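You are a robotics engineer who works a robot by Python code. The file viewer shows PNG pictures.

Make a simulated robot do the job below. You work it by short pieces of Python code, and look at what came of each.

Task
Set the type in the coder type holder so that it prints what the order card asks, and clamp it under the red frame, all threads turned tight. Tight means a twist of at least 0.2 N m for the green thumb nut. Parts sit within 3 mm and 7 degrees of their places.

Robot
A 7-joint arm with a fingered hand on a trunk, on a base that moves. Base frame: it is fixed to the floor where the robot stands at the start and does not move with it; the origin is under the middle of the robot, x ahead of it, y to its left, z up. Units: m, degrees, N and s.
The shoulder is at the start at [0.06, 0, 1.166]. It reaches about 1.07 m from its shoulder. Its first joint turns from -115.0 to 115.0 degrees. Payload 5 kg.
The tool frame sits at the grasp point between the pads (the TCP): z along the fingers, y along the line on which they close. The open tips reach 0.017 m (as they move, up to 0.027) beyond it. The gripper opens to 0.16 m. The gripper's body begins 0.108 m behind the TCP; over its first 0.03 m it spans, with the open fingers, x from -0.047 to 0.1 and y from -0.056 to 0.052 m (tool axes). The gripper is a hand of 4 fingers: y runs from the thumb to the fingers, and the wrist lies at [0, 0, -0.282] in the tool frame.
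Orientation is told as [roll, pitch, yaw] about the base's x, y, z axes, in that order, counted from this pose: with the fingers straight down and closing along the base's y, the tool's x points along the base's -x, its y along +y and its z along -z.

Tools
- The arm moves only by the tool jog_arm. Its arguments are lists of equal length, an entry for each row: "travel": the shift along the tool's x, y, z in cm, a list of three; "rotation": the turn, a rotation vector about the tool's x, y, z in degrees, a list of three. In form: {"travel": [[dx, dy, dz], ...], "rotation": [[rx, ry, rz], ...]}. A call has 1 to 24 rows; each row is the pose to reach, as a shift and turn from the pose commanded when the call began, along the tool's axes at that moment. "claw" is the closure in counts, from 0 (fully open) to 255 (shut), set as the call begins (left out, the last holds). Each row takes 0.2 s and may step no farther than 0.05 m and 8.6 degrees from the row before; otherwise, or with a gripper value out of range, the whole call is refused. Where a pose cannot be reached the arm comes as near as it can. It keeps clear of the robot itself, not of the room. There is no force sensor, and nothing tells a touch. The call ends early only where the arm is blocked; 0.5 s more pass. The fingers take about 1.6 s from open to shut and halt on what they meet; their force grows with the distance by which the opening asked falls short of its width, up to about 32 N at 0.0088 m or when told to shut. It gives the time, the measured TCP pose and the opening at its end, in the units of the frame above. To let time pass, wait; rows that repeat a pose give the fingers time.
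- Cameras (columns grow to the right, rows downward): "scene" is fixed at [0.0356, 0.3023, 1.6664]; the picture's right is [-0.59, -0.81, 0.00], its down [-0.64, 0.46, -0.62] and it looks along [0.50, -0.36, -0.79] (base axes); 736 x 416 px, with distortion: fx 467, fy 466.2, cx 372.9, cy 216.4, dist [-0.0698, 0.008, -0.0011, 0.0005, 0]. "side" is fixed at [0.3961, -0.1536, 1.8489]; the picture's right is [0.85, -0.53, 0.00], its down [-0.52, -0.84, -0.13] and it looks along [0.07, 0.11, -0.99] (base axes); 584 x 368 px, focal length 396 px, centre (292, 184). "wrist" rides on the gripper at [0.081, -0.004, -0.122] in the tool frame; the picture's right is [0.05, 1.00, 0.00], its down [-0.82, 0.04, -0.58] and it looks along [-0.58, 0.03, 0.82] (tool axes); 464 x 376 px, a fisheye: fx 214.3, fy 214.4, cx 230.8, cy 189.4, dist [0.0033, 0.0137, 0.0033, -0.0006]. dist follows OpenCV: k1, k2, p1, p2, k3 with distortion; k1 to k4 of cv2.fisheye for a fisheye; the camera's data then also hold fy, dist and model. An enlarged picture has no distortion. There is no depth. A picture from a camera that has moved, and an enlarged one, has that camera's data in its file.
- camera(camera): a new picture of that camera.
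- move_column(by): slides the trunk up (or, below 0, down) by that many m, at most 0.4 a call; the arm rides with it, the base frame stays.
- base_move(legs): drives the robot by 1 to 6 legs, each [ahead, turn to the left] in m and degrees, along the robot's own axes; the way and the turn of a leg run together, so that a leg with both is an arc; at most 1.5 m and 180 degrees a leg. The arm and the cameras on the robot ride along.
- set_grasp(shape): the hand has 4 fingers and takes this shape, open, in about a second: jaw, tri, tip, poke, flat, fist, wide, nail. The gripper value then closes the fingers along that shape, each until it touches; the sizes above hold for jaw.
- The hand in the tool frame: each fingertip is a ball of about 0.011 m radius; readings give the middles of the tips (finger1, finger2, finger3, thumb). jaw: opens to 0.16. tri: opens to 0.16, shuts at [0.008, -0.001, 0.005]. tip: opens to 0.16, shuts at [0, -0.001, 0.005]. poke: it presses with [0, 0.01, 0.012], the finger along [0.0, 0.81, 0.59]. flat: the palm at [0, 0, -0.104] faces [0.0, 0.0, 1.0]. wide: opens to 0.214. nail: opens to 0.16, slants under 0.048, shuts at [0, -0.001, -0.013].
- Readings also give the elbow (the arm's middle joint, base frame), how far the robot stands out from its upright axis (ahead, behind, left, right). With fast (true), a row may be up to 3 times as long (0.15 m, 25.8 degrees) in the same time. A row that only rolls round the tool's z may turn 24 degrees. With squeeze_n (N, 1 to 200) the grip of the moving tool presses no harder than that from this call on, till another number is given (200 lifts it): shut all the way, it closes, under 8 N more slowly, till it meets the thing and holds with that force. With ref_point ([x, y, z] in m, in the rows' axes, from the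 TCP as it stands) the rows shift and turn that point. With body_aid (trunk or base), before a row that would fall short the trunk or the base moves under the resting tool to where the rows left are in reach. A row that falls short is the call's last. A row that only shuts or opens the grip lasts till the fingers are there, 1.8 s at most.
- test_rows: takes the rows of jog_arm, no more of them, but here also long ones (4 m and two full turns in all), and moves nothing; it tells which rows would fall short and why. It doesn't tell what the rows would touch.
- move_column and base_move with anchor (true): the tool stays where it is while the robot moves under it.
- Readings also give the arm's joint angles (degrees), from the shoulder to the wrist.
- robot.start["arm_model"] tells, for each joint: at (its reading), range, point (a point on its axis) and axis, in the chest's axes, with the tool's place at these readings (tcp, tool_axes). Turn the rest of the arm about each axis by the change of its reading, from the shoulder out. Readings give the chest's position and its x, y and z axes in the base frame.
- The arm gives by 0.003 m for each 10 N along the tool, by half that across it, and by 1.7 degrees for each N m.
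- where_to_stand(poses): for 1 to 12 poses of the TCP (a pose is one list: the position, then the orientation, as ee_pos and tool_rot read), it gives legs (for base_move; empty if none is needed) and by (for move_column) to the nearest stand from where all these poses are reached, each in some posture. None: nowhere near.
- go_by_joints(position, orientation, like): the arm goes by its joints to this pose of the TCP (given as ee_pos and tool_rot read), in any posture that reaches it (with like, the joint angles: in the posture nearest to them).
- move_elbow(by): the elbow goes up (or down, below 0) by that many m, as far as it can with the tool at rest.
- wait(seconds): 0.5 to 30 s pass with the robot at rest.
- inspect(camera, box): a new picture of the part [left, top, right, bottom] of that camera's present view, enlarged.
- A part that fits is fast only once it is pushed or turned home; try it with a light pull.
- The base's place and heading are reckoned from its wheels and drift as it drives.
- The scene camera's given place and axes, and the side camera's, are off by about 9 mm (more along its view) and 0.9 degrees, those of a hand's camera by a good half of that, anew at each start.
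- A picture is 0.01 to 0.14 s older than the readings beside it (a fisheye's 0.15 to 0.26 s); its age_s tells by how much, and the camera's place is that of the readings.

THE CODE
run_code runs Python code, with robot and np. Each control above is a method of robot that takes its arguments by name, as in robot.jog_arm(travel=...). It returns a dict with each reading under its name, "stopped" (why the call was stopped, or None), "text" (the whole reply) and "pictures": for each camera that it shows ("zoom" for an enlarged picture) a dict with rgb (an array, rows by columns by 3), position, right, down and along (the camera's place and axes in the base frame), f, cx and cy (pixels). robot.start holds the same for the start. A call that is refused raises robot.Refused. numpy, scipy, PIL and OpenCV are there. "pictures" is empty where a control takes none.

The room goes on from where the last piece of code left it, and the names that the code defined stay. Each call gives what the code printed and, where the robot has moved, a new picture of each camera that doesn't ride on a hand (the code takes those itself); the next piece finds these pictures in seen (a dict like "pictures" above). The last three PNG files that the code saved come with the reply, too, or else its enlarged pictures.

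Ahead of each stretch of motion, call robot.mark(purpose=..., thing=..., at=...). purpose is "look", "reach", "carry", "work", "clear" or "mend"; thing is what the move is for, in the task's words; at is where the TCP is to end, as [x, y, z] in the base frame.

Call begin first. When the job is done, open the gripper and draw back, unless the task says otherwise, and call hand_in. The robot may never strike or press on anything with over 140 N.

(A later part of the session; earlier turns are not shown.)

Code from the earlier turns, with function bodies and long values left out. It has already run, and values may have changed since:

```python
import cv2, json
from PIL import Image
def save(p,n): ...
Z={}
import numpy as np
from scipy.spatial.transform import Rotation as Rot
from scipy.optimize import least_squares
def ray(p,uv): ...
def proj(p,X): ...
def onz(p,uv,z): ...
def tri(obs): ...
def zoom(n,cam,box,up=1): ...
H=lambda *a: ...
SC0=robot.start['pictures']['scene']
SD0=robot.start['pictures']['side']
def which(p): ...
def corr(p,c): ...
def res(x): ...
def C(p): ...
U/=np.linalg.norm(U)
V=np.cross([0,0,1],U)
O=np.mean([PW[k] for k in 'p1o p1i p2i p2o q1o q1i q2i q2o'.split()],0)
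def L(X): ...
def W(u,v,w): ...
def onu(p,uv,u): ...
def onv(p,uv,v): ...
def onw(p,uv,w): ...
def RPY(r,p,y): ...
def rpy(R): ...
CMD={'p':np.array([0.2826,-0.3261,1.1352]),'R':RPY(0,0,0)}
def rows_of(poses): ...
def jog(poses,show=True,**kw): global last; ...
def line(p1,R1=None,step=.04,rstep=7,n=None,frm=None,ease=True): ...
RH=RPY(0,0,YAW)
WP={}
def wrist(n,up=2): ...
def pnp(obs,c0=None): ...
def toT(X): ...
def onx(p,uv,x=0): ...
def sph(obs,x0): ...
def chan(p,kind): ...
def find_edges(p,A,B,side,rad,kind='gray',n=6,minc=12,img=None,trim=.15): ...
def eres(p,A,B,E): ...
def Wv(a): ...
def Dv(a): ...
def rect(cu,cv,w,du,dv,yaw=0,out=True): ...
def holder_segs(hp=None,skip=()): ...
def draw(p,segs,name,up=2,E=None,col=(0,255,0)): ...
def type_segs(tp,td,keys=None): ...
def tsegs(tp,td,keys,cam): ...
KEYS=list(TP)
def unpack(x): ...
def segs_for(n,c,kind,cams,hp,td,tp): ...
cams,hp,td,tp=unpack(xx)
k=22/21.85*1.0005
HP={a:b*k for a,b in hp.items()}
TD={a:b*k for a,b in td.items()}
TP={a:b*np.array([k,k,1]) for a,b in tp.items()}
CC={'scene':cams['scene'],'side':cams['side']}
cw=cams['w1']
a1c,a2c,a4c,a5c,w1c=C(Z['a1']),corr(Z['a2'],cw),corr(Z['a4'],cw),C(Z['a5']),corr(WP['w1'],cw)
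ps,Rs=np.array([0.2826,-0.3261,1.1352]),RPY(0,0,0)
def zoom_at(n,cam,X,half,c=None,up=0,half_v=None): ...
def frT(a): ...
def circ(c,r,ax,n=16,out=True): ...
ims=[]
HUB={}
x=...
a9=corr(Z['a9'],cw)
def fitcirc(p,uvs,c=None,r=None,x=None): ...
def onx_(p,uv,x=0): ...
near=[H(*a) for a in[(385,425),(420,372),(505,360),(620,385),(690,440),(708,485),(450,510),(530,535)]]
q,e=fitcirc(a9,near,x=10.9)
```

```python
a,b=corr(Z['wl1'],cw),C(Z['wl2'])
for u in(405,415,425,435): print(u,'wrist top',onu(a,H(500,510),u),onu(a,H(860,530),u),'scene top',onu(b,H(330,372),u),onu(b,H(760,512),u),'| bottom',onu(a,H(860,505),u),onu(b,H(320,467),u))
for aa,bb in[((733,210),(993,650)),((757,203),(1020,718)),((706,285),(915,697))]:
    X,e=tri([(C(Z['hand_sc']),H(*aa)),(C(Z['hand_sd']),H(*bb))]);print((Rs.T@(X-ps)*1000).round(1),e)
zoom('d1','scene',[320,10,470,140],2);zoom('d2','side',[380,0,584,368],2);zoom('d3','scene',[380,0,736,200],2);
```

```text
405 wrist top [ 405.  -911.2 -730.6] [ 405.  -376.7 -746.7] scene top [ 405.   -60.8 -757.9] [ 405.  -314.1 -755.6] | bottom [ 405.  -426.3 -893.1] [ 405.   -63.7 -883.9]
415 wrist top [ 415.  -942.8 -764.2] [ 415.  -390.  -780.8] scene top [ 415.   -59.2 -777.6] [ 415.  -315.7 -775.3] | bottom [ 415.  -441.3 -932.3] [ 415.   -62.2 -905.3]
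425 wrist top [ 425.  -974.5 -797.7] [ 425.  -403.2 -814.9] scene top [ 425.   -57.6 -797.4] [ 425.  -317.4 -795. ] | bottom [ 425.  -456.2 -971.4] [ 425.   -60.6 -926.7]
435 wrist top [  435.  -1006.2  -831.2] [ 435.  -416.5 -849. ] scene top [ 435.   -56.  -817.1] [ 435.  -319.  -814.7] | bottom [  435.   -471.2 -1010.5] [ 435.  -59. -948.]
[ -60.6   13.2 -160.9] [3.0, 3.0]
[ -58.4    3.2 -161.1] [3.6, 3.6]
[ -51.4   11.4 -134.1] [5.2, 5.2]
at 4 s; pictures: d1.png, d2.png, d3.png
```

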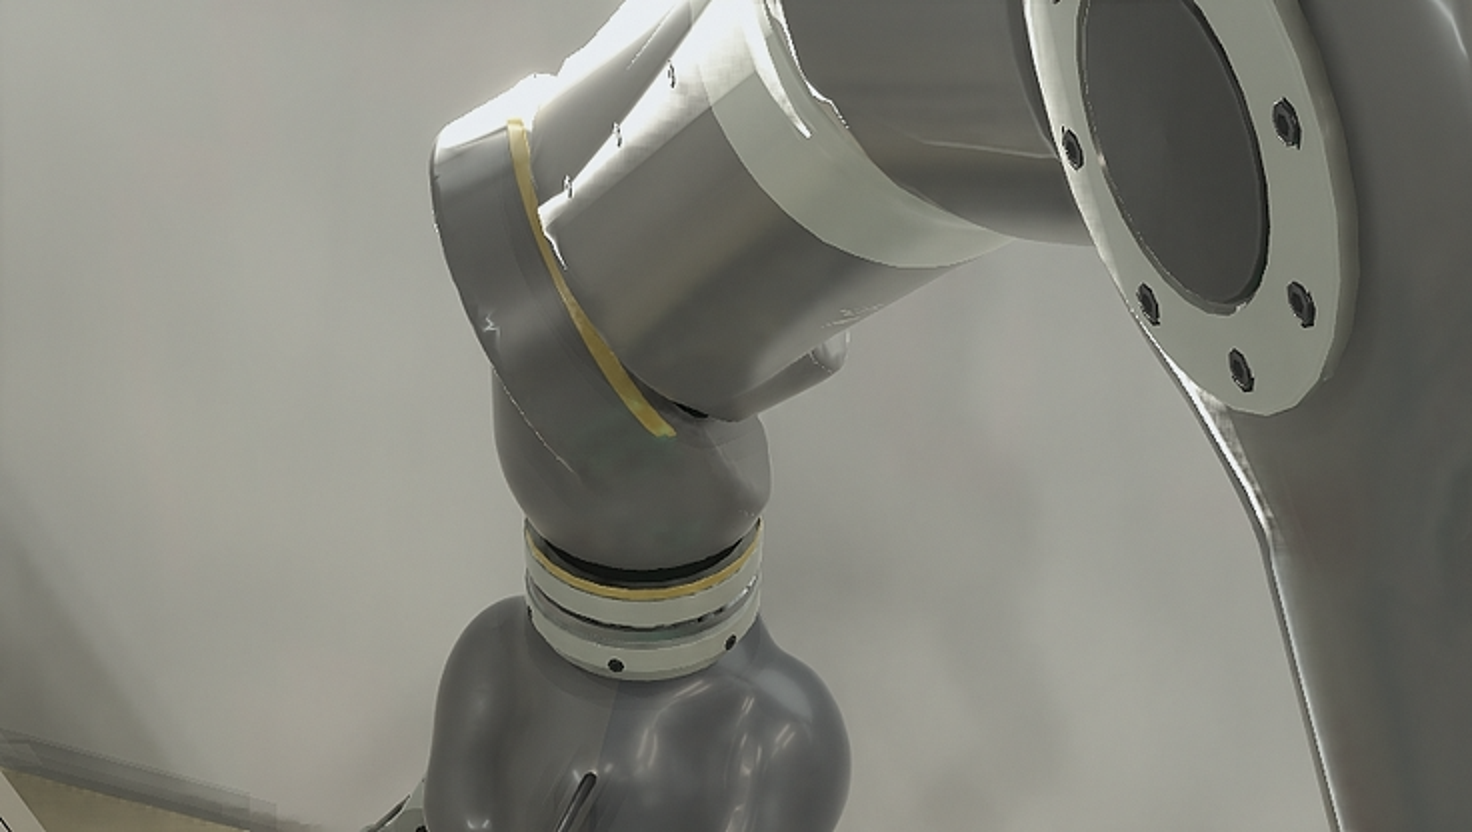

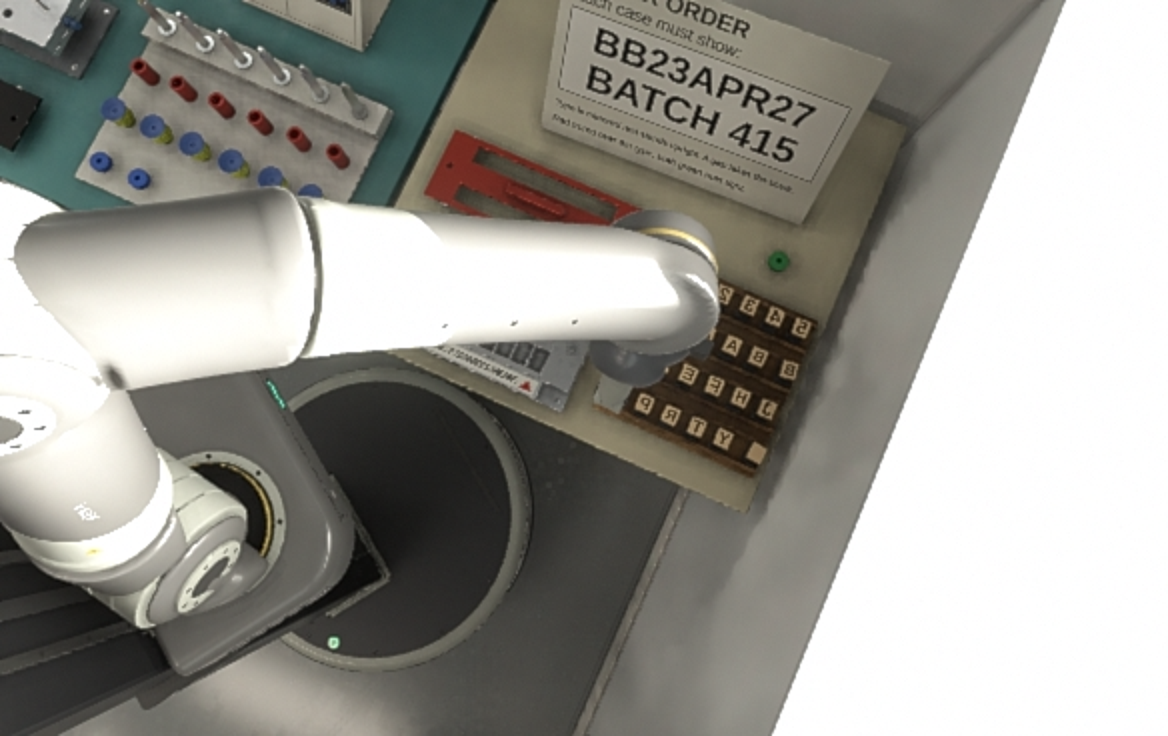

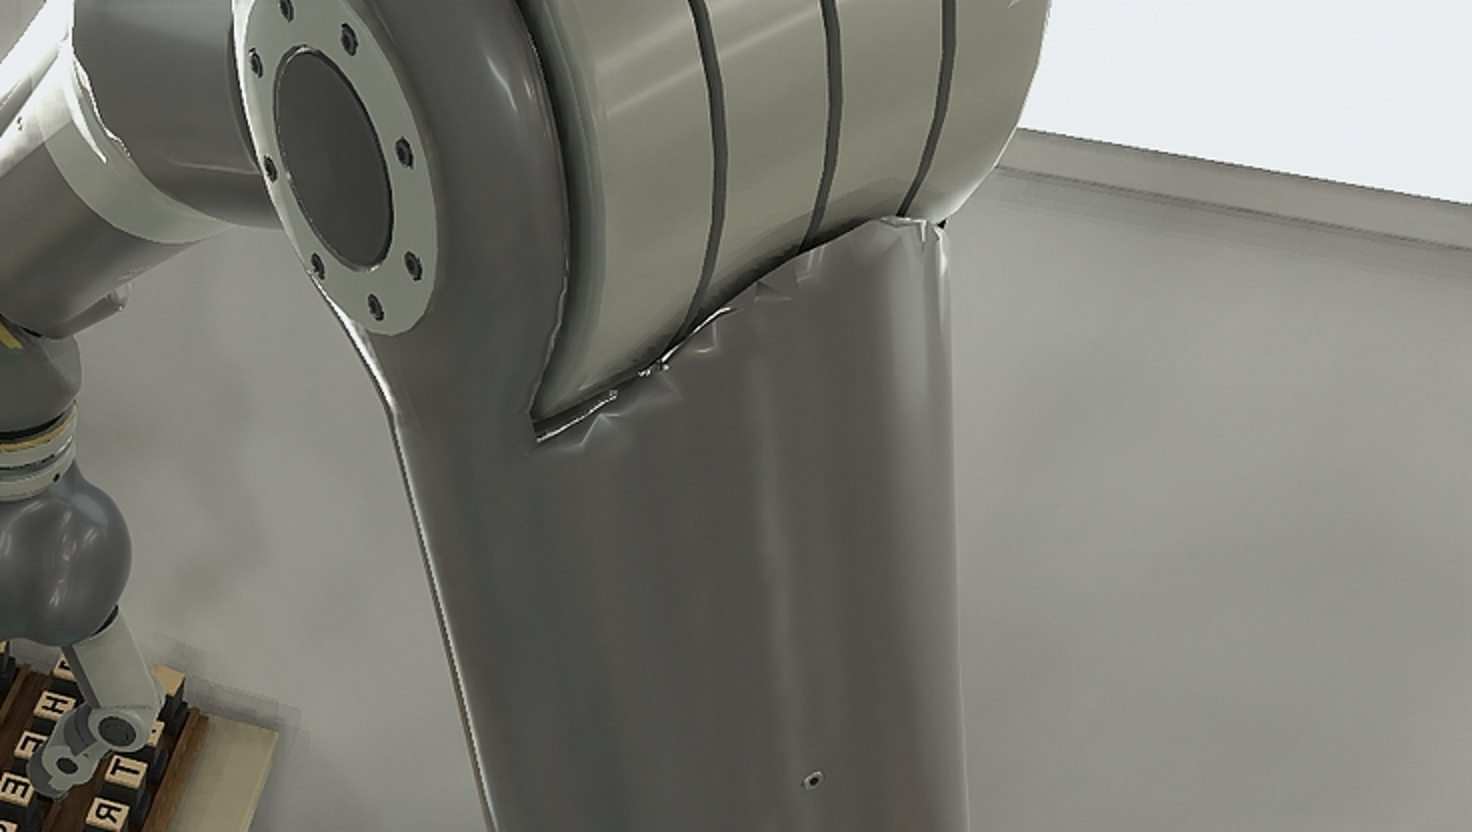

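```python
for u in(370,390,400,413): print(u,'sill white edge scene',onu(C(Z['d3']),H(1020,128),u),onu(C(Z['d3']),H(1472,204),u),'side',onu(C(Z['d2']),H(1065,0),u),onu(C(Z['d2']),H(772,736),u),'low',onu(C(Z['d3']),H(1472,250),u))
WZ=np.array([0,0,1.])
OFF=Dv([-.35,-7.3,-1.6])/1000      # seen minus commanded
GP=np.array([0,-2,5.8])/1000       # middle of the pinch in the tool frame
HE={'p':CMD['R'].T@(w1c['position']-CMD['p']-OFF),'R':CMD['R'].T@np.stack([w1c['right'],w1c['down'],w1c['along']],1)}
u_,_,v_=np.linalg.svd(HE['R']);HE['R']=u_@v_
def ori(yaw=0,pitch=0,roll=4):
    return (Rot.from_rotvec(WZ*yaw,degrees=True)*Rot.from_rotvec(-V*pitch,degrees=True)*Rot.from_rotvec(U*roll,degrees=True)).as_matrix()@RH
def tcp_for(l,R,gp=None): return Wv(l)-R@(GP if gp is None else gp)-OFF
def setcam(p,pos,Rc):
    q=dict(p);q['position']=pos;q['right'],q['down'],q['along']=Rc.T;return q
def camguess(): return CMD['p']+OFF+CMD['R']@HE['p'],CMD['R']@HE['R']
WFISH={k:v for k,v in WP['w1'].items()}
R_=ori();tgt=tcp_for([TP[2,0][0],TP[2,0][1],TD['w']+20],R_)
robot.mark(purpose='reach',thing='type B',at=tgt.tolist())
r=jog(line(tgt,R_,step=.03));print(r['fingertips'])
pos,Rc=camguess();wg=setcam(WFISH,pos,Rc)
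z=zoom_at('b1','wrist',Wv([*TP[2,0][:2],15]),62,wg);draw(setcam(z,pos,Rc),[type_segs(TP,TD)[:2]],'d1');
```

```text
370 sill white edge scene [ 370.  -329.1  423.8] [ 370.  -481.6  424.3] side [370.  299.7 457.4] [ 370.  -227.9  459.6] low [ 370.  -491.1  407.9]
390 sill white edge scene [ 390.  -332.9  414.1] [ 390.  -489.5  414.6] side [390.  352.2 395.3] [ 390.  -239.8  397.7] low [ 390.  -499.2  397.8]
400 sill white edge scene [ 400.  -334.8  409.2] [ 400.  -493.5  409.7] side [400.  378.4 364.2] [ 400.  -245.7  366.8] low [ 400.  -503.3  392.7]
413 sill white edge scene [ 413.  -337.3  402.9] [ 413.  -498.6  403.4] side [413.  412.6 323.8] [ 413.  -253.5  326.6] low [ 413.  -508.6  386.1]
t 5.1 stop None L [195.2  36.2  49.2] err [-0.3 -0.8  0. ] rot [-0.1  0.1 -0.3] w 0.0326 j [-17.0, 26.8, -29.3, 119.0, 15.0, 43.4, -75.0]
[[0.0299, 0.1216, -0.0126], [-0.0002, 0.0262, 0.0061], [-0.0303, 0.1195, -0.0091], [0.0004, -0.0271, 0.0035]]
at 5 s; pictures: scene, side, d1.png
```

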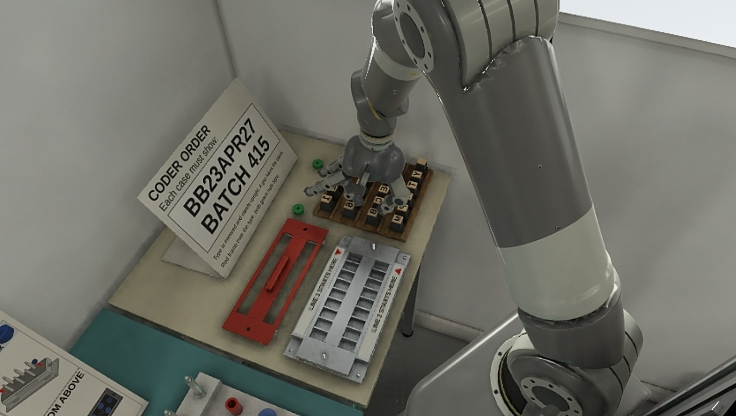

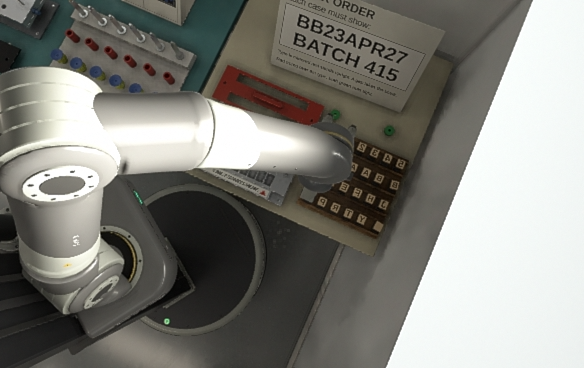

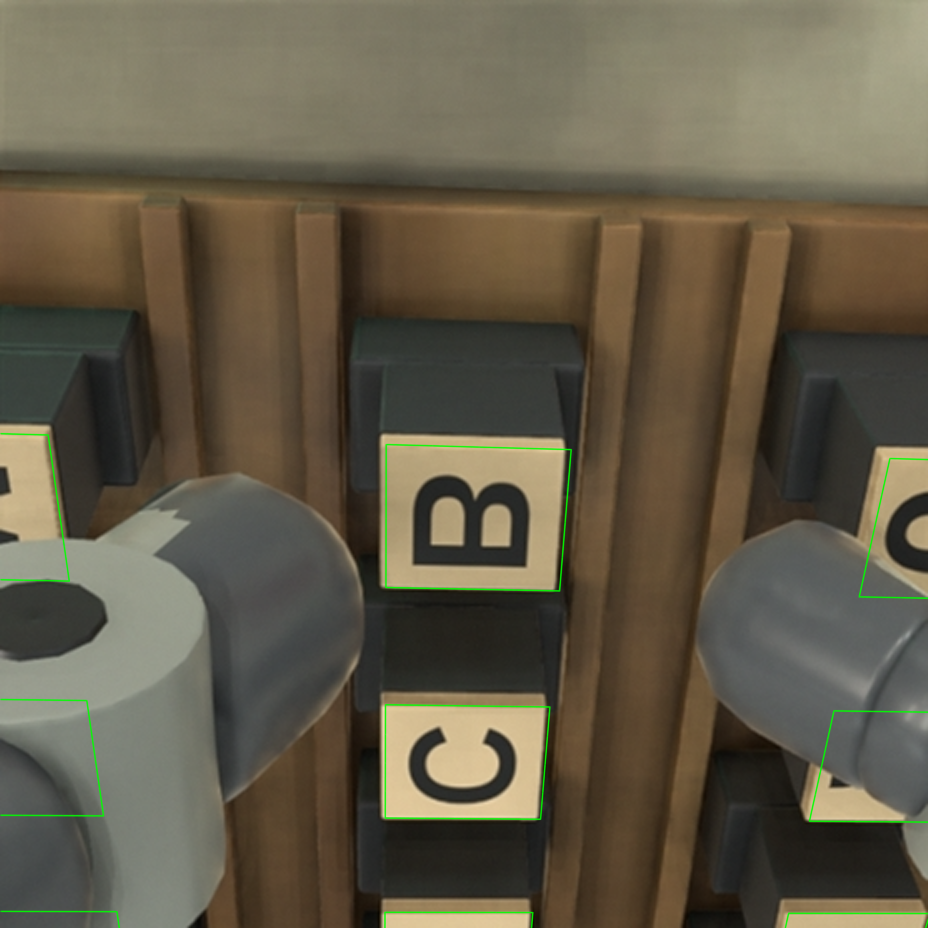

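```python
def camfit(items,pos,Rc,rads=(8,4,2),sig=(.003,.01),verbose=False):
    """items: list of (picture, segfn(campos)->(A,B,S), channel)"""
    x=np.zeros(6)
    def cam(x): return pos+x[:3],Rot.from_rotvec(x[3:]).as_matrix()@Rc
    for rad in rads:
        D=[]
        for z,fn,ch in items:
            p=setcam(z,*cam(x));A,B,S=fn(p['position']);D.append((z,A,B,find_edges(p,A,B,S,rad,ch,n=5,img=z,minc=14)))
        def f(x):
            c=cam(x);return np.concatenate([x[:3]/sig[0],x[3:]/sig[1]]+[eres(setcam(z,*c),A,B,E)/(.12*rad) for z,A,B,E in D])
        s=least_squares(f,x,loss='cauchy',x_scale=.001);x=s.x
    e=s.fun[6:]*.12*rad
    if verbose: print('camfit n',len(e),'inl',(abs(e)<.6).sum(),'med',np.median(abs(e)).round(2))
    return cam(x)
def tool_from(pos,Rc):
    R=Rc@HE['R'].T;return pos-R@HE['p'],R
def report(pos,Rc):
    p,R=tool_from(pos,Rc);d=(p+R@GP)-(CMD['p']+CMD['R']@GP);rv=Rot.from_matrix(R@CMD['R'].T).as_rotvec(degrees=True)
    print('pinch at',L(p+R@GP).round(2),'seen-cmd',(np.array([d@U,d@V,d[2]])*1000).round(2),'rot',np.array([rv@U,rv@V,rv[2]]).round(2));return d
TRAY=list(KEYS)
z2=zoom_at('b2','wrist',Wv([260,28,15]),110,wg);z3=zoom_at('b3','wrist',Wv([120,0,0]),70,wg)
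pos,Rc=camfit([(Z['b1'],lambda c:tsegs(TP,TD,TRAY,c),'beige'),(z2,lambda c:tsegs(TP,TD,TRAY,c),'beige'),(z3,lambda c:holder_segs(),'gray')],pos,Rc,verbose=True)
report(pos,Rc)
pt,Rt=tool_from(pos,Rc);b1=setcam(Z['b1'],pos,Rc)
def ball(p,uv,pt,Rt,y0):
    s=least_squares(lambda q:(np.linalg.norm(np.cross(ray(p,uv),pt+Rt@np.array([0,q[0],q[1]])/1000-p['position']),axis=1)*1000-q[2]),[y0,5,11]);return s.x.round(1),L(pt+Rt@np.array([0,s.x[0],s.x[1]])/1000).round(1)
print(ball(b1,np.array([(800,520),(765,535),(725,562),(703,598),(698,630),(706,668),(718,686)])/2,pt,Rt,25))
print(ball(b1,np.array([(270,484),(310,510),(343,548),(360,590),(363,625),(355,665),(340,690)])/2,pt,Rt,-25))
draw(b1,[tsegs(TP,TD,TRAY,pos)[:2]],'d1');draw(setcam(z3,pos,Rc),[holder_segs()[:2]],'d2');zoom_at('b4','scene',Wv([195,35,35]),45,up=2,half_v=26);
```

```text
camfit n 497 inl 480 med 0.21
pinch at [194.81  28.61  42.39] seen-cmd [-0.67 -6.78 -0.91] rot [-0.    0.32 -0.19]
(array([30.2,  7.8, 10.6]), array([194.9,  60.9,  42.7]))
(array([-27. ,   4.1,  13.5]), array([194.7,   3.6,  42.3]))
at 5 s; pictures: d1.png, d2.png, b4.png
```

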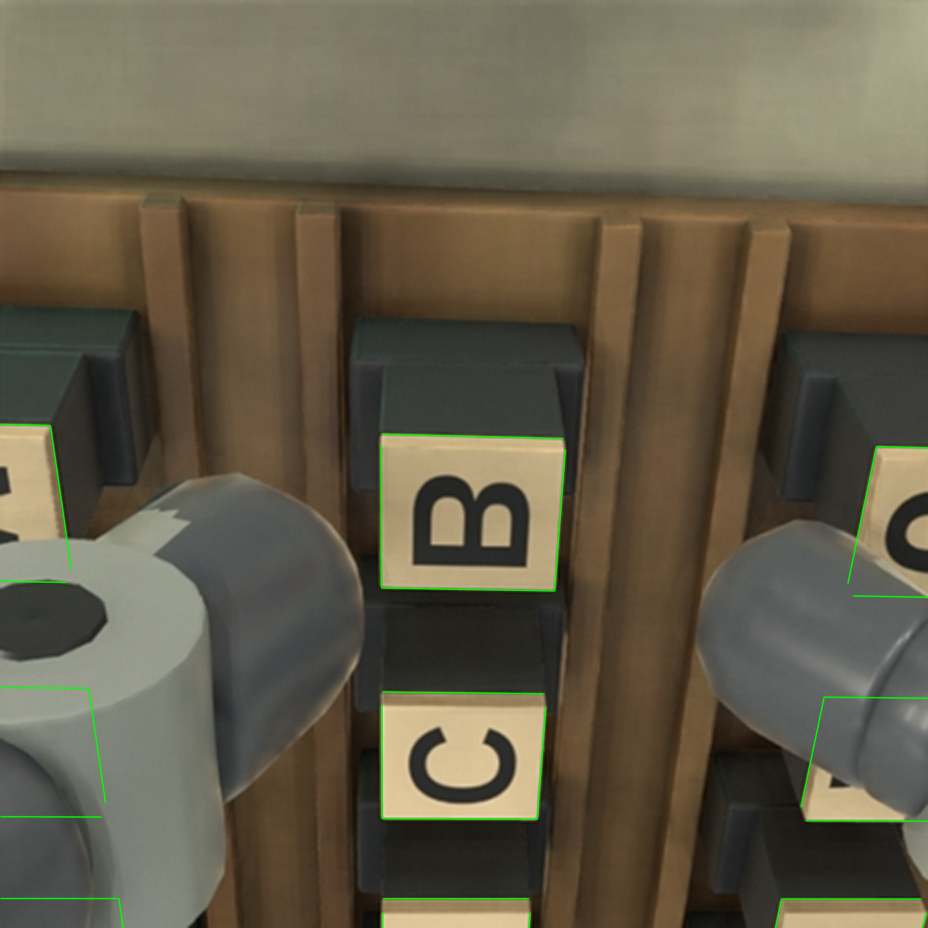

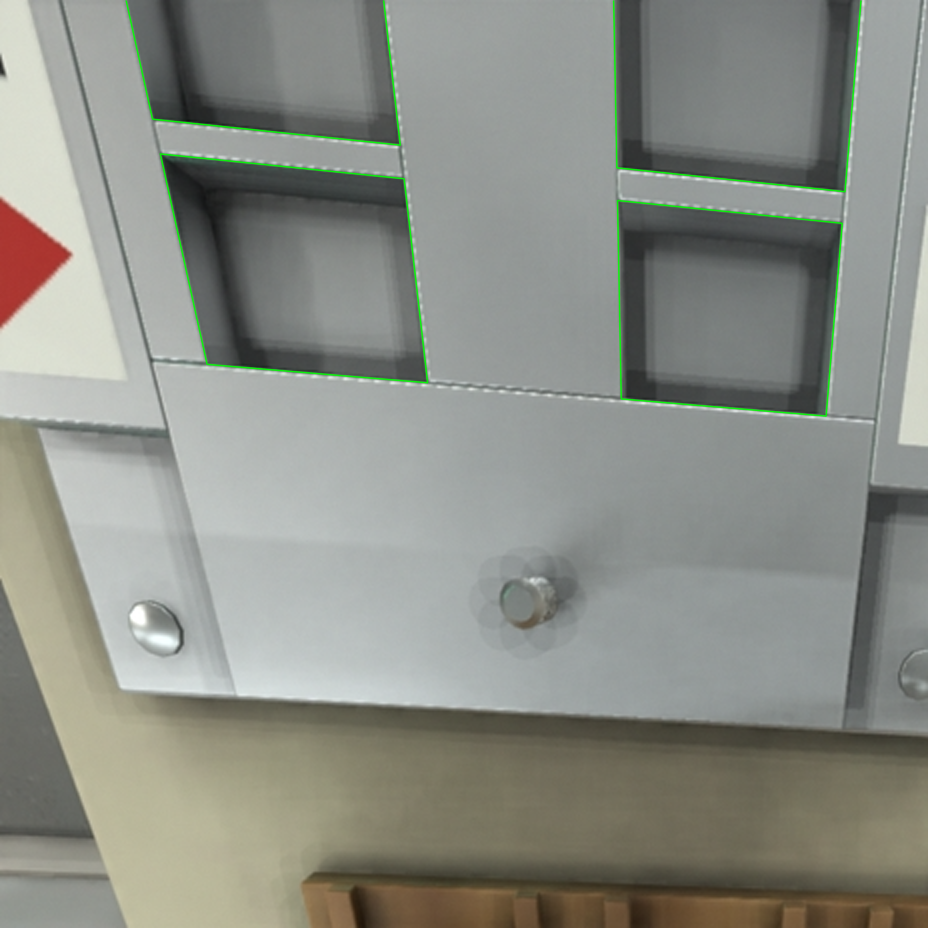

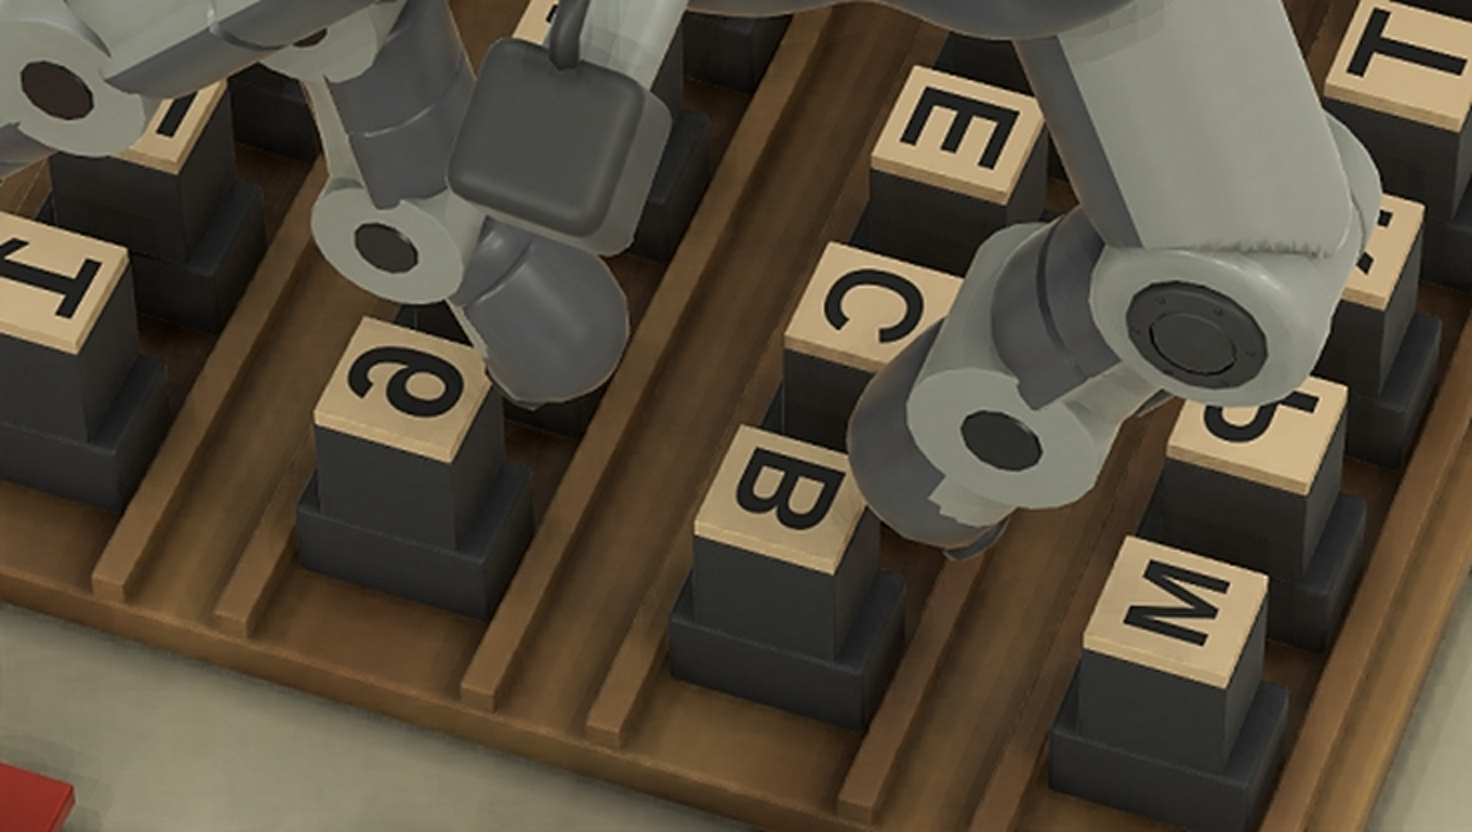

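```python
r=robot.camera(camera='wrist');print(r.keys())
r=robot.wait(seconds=.5);print(r['text'])
z=zoom_at('b1','wrist',Wv([*TP[2,0][:2],15]),62,wg,up=2)
```

```text
dict_keys(['stopped', 'text', 'taken', 'pictures'])
clock: 5.6
ee_pos: [0.5322, -0.0553, 0.9322]
tool_rot: [4.0, 0.1, -56.6]
gripper_width: 0.0326
shape: tip
fingertips: [[0.0299, 0.1216, -0.0126], [-0.0002, 0.0262, 0.0061], [-0.0303, 0.1195, -0.0091], [0.0004, -0.0271, 0.0035]]
joint angles: [-16.9, 26.7, -29.2, 119.1, 15.1, 43.3, -75.1]
elbow: [0.2602, 0.0404, 1.4959]
trunk travel left (down, up): [-0.775, 0.215]
robot x, y, heading: [-0.0001, 0.0006, 0.1]
stands out: [0.666, 0.302, 0.345, 0.345]
chest position: [0.0001, 0.0006, 1.165]
chest axes: [[1.0, 0.0, -0.0001], [0.0, 1.0, -0.0001], [0.0001, 0.0001, 1.0]]
at 6 s; pictures: scene, side, b1.png
```

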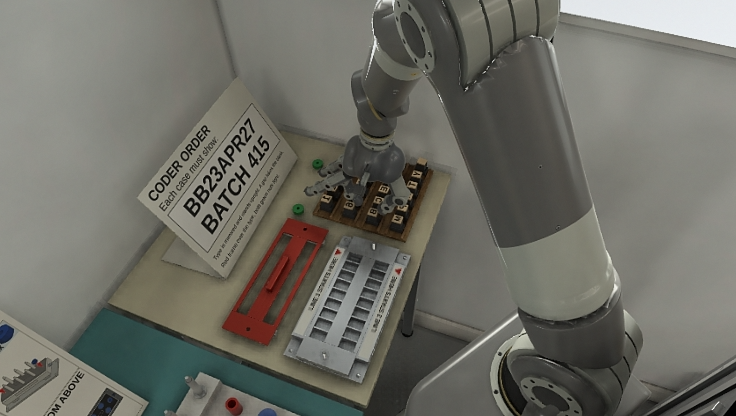

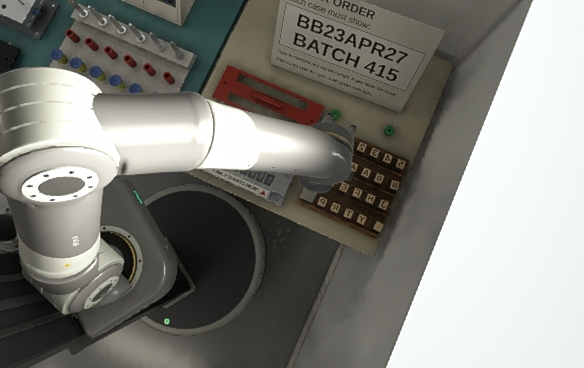

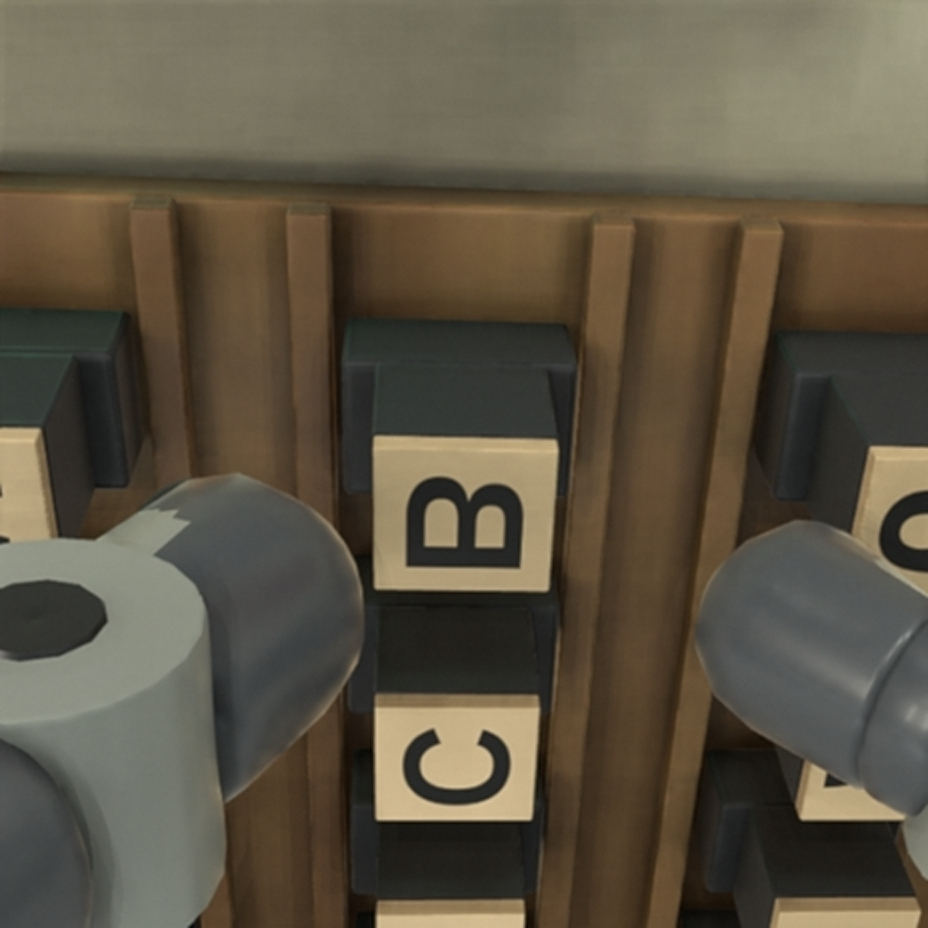

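```python
OFF=Dv([-.6,-6.0,-1.0])/1000
def look(n,l=None,half=62,items=None,tray=True,up=0):
    pos,Rc=camguess();wg=setcam(WFISH,pos,Rc);G=CMD['p']+OFF+CMD['R']@GP
    z=zoom_at(n,'wrist',G-WZ*.008,half,wg);z2=zoom_at(n+'_2','wrist',G-WZ*.02,120,wg)
    pos,Rc=camfit([(q,lambda c:tsegs(TP,TD,TRAY,c),'beige') for q in(z,z2)],pos,Rc,rads=(12,5,2),verbose=True);report(pos,Rc);return z,pos,Rc
tgt=tcp_for([TP[2,0][0],TP[2,0][1]-1.5,TD['w']+9],R_)
r=jog(line(tgt,R_,n=3),claw=211);print(r['fingertips'])
z,pos,Rc=look('b1');draw(setcam(z,pos,Rc),[tsegs(TP,TD,TRAY,pos)[:2]],'d1');
```

```text
t 6.6 stop None L [196.8  34.1  38.9] err [ 1.1 -0.   1.3] rot [-0.1  0.1 -0.3] w 0.0276 j [-15.8, 27.7, -28.3, 119.6, 16.7, 41.6, -75.9]
[[0.0302, 0.1232, -0.0129], [0.0009, 0.0243, 0.0063], [-0.0307, 0.1254, -0.0147], [-0.0001, -0.0254, 0.004]]
camfit n 421 inl 399 med 0.24
pinch at [195.19  26.05  31.18] seen-cmd [-0.55 -6.53 -0.52] rot [ 0.44  0.21 -0.25]
at 7 s; pictures: scene, side, d1.png
```

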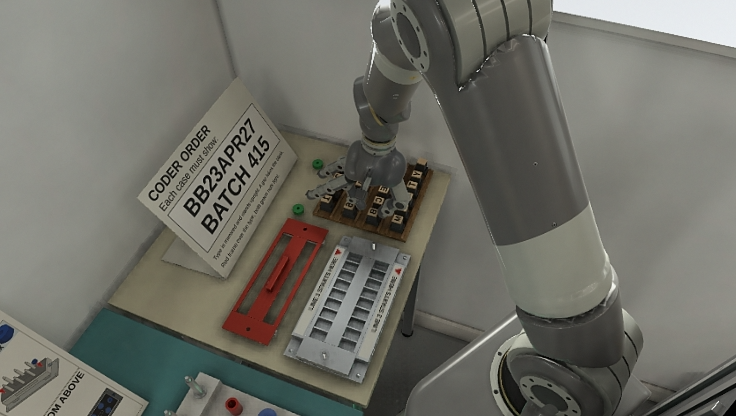

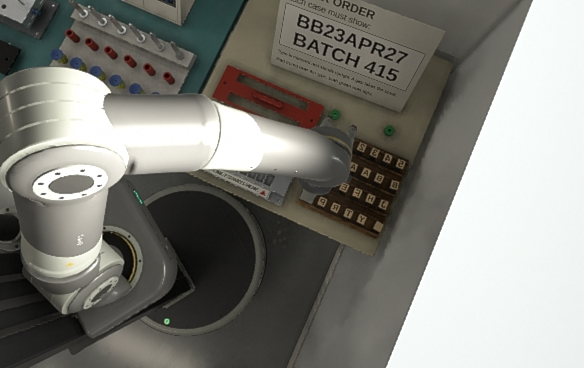

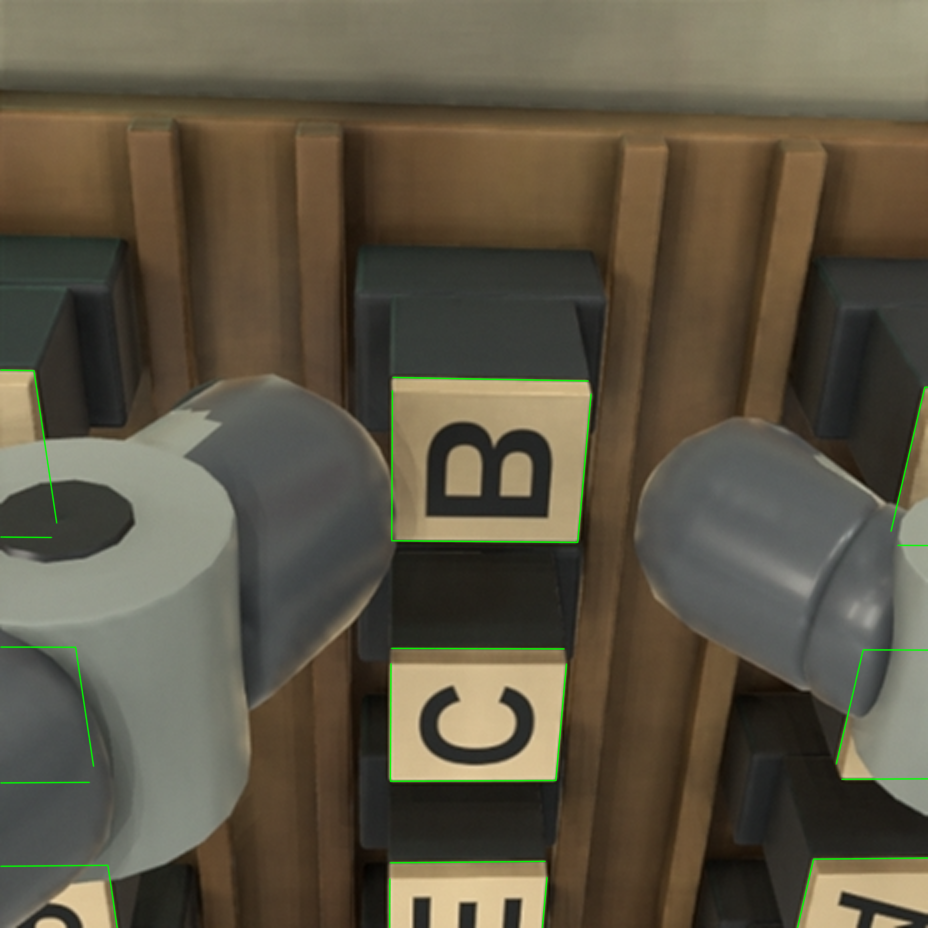

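```python
pt,Rt=tool_from(pos,Rc);b1=setcam(z,pos,Rc)
print(ball(b1,np.array([(745,418),(705,430),(665,460),(642,495),(635,530),(643,570),(656,594)])/2,pt,Rt,25))
print(ball(b1,np.array([(305,388),(345,413),(375,447),(392,490),(396,525),(388,565),(372,592)])/2,pt,Rt,-25))
print('type faces v',TP[2,0][1]-TD['dv']/2,TP[2,0][1]+TD['dv']/2)
zoom_at('b4','scene',Wv([195,35,30]),40,up=2,half_v=23);
```

```text
(array([24.9,  6.6, 10.9]), array([195.3,  52.9,  32.5]))
(array([-22.3,   4.3,  13. ]), array([195.1,   5.7,  31.1]))
type faces v 18.34471116454293 37.8225790201688
at 7 s; pictures: b4.png
```

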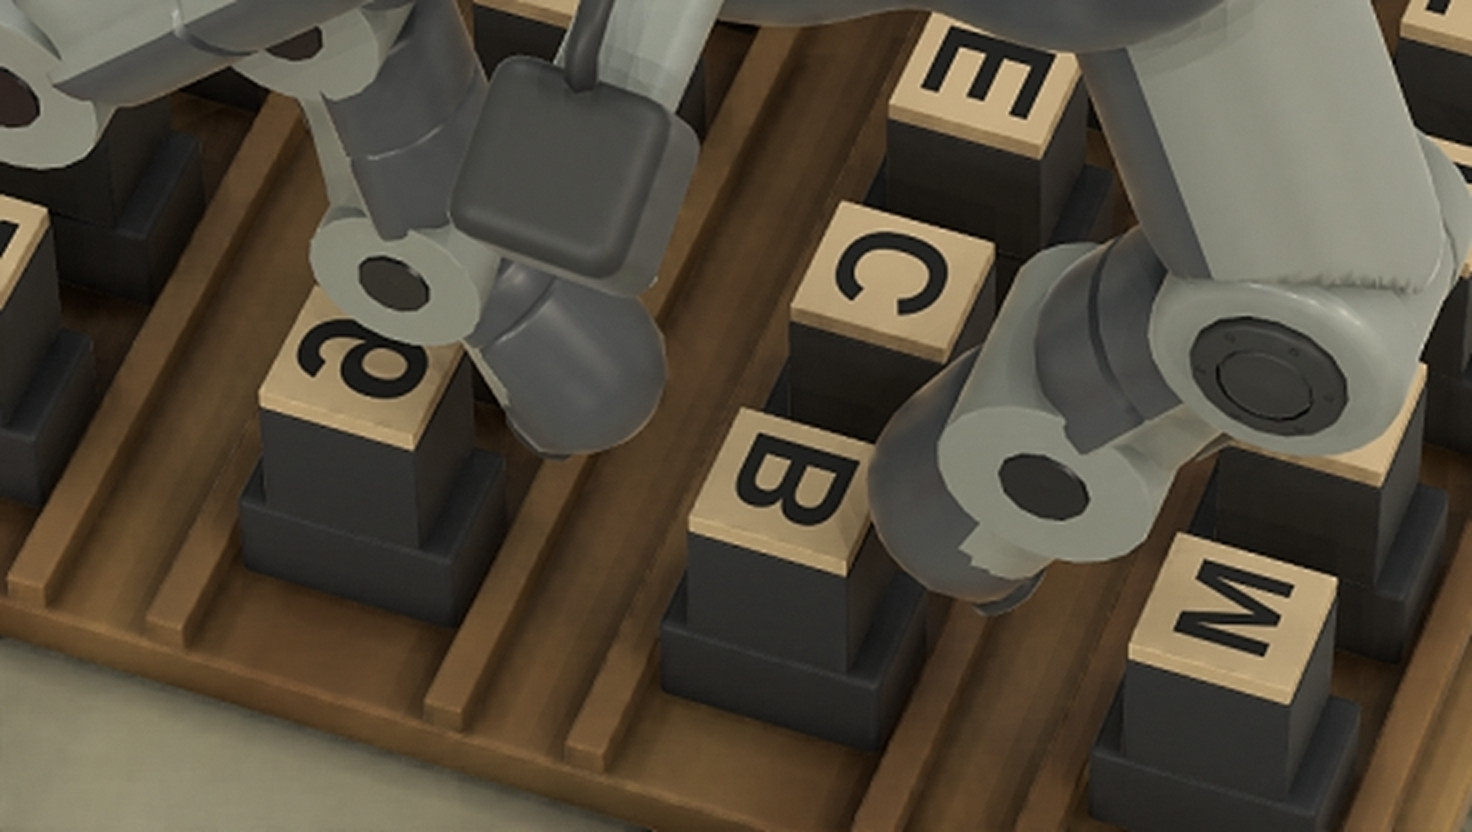

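```python
GP=np.array([0,2.3,5.5])/1000;OFF=Dv([-.55,-6.3,-.6])/1000
tgt=tcp_for([TP[2,0][0],TP[2,0][1],TD['w']-5.2],R_)
mid=tcp_for([TP[2,0][0],TP[2,0][1],TD['w']+5],R_)
robot.mark(purpose='reach',thing='type B',at=tgt.tolist())
r=jog([(mid,R_)]+line(tgt,R_,n=2,frm=(mid,R_)))
z,pos,Rc=look('b1');draw(setcam(z,pos,Rc),[tsegs(TP,TD,TRAY,pos)[:2]],'d1');
r=jog([(tgt,R_)],claw=255,squeeze_n=10);print(r['fingertips'])
z,pos,Rc=look('b2');draw(setcam(z,pos,Rc),[tsegs(TP,TD,TRAY,pos)[:2]],'d2');
z=zoom_at('b4','scene',Wv([195,35,20]),40,half_v=23);draw(C(z),[tsegs(TP,TD,TRAY,C(z)['position'])[:2]],'d3');
```

```text
t 7.5 stop None L [195.7  32.8  22.2] err [ 0.1  1.1 -0.2] rot [-0.1  0.1 -0.3] w 0.028 j [-14.6, 29.3, -26.9, 120.0, 18.8, 39.3, -76.7]
camfit n 356 inl 319 med 0.22
pinch at [194.71  28.02  18.51] seen-cmd [-0.98 -6.36  1.41] rot [ 0.43  0.11 -0.23]
t 9.0 stop None L [195.5  32.7  22.5] err [-0.1  1.   0.1] rot [-0.1  0.1 -0.3] w 0.0149 j [-14.6, 29.2, -26.9, 120.1, 18.8, 39.3, -76.7]
[[0.0301, 0.1105, -0.0025], [-0.0001, 0.0166, 0.0061], [-0.03, 0.1114, -0.004], [0.0003, -0.0206, 0.0041]]
camfit n 321 inl 269 med 0.25
pinch at [194.62  28.57  16.13] seen-cmd [-1.07 -5.81 -0.98] rot [ 0.48  0.03 -0.26]
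at 9 s; pictures: scene, side, d1.png, d2.png, d3.png
```

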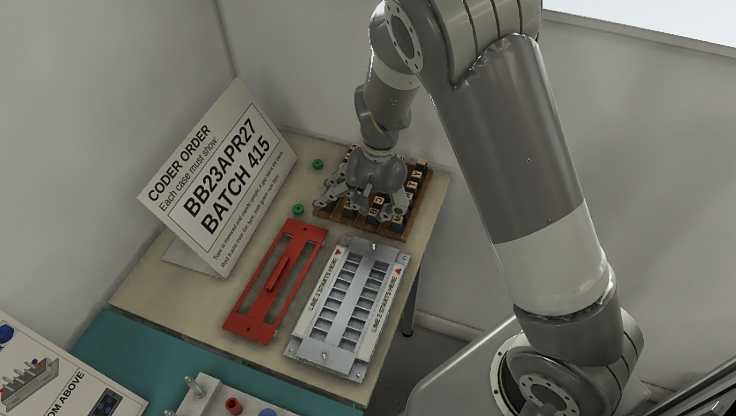

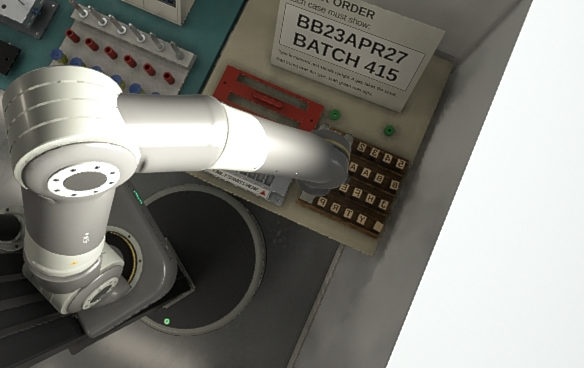

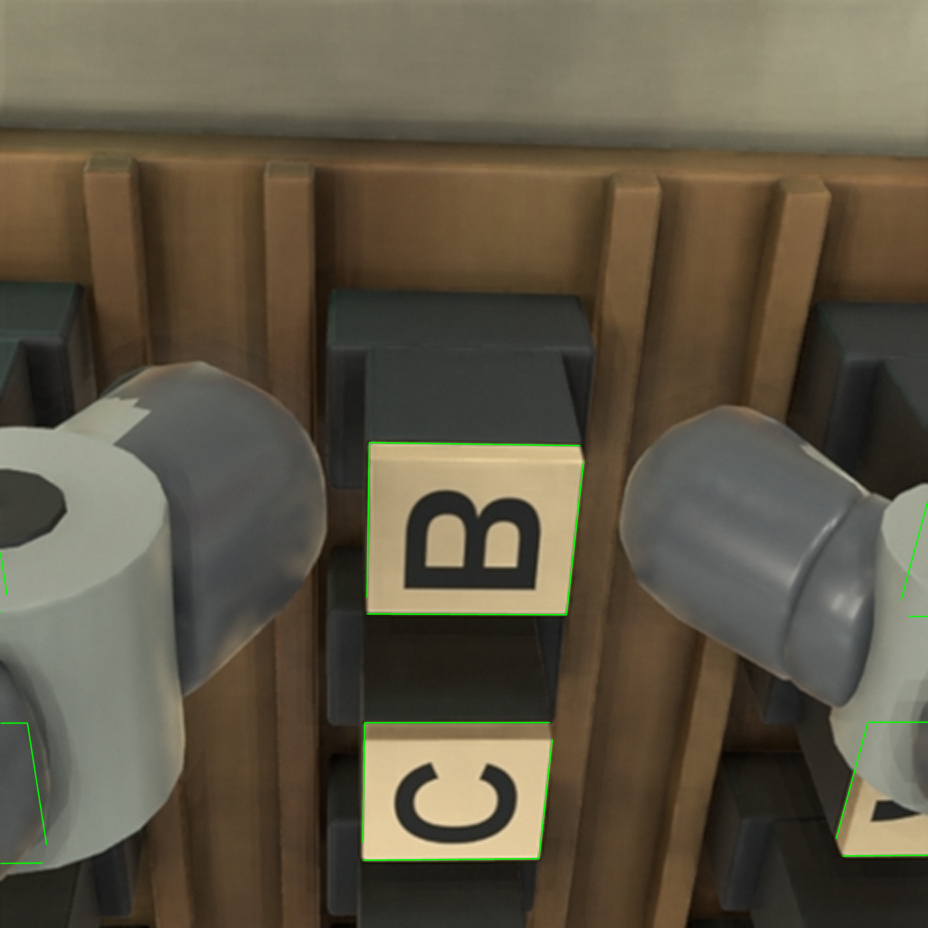

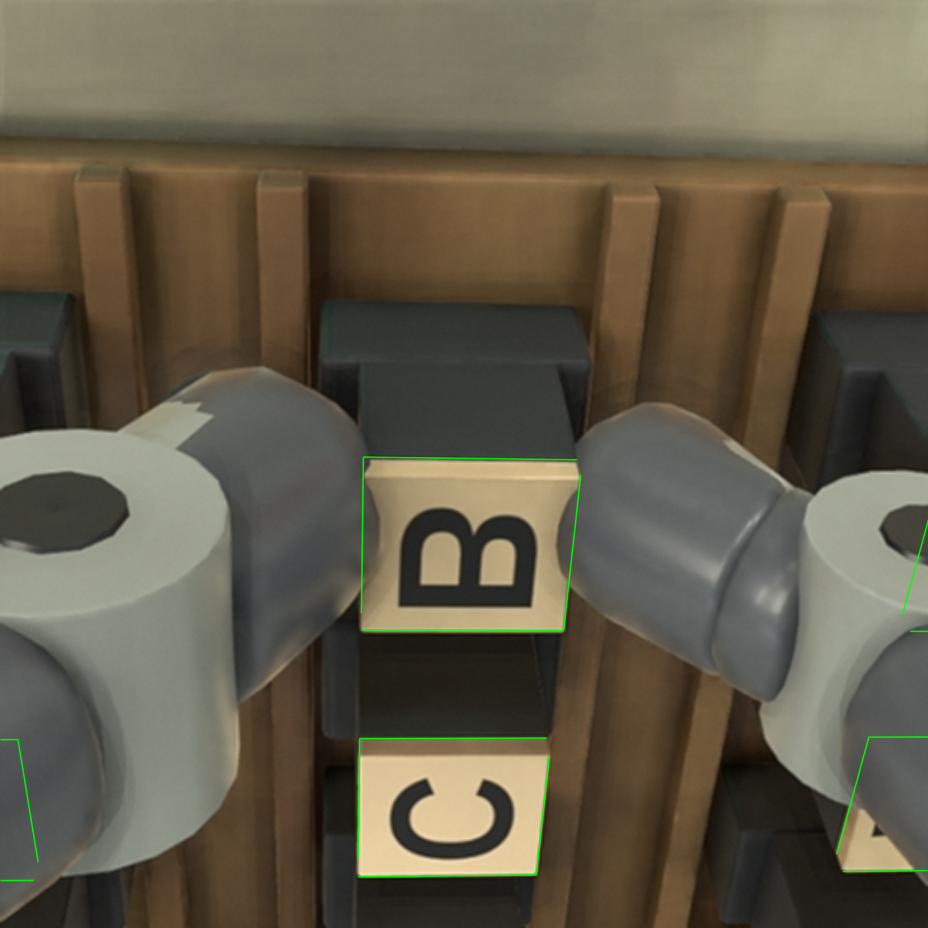

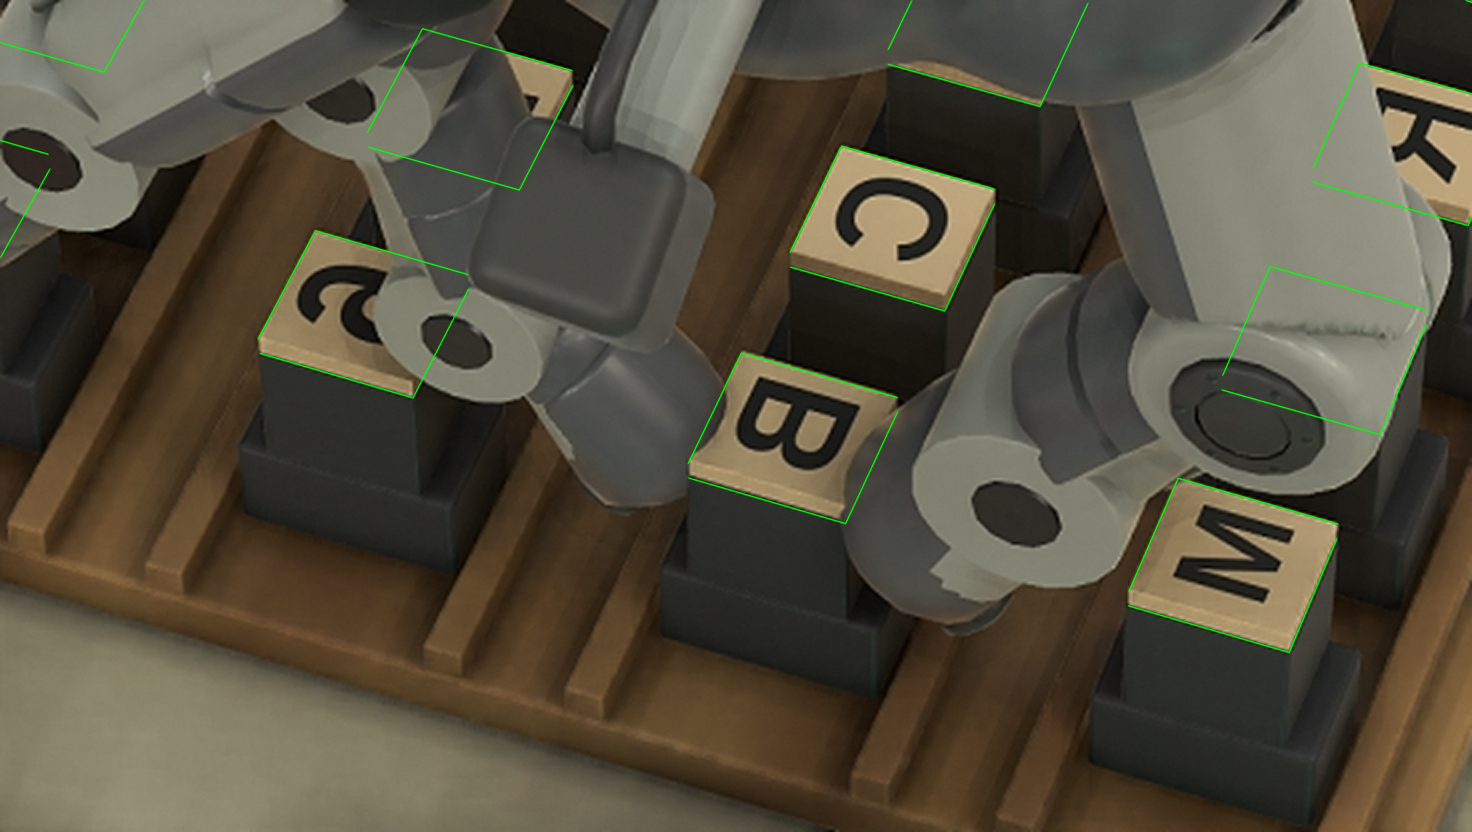

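```python
z=zoom_at('b5','scene',Wv([205,125,25]),40,half_v=23);draw(C(z),[tsegs(TP,TD,TRAY,C(z)['position'])[:2]],'d1');
z=zoom('b6','wrist',[300,100,464,290]);draw(setcam(z,pos,Rc),[tsegs(TP,TD,TRAY,pos)[:2]],'d2');
```

```text
at 9 s; pictures: d1.png, b6.png, d2.png
```

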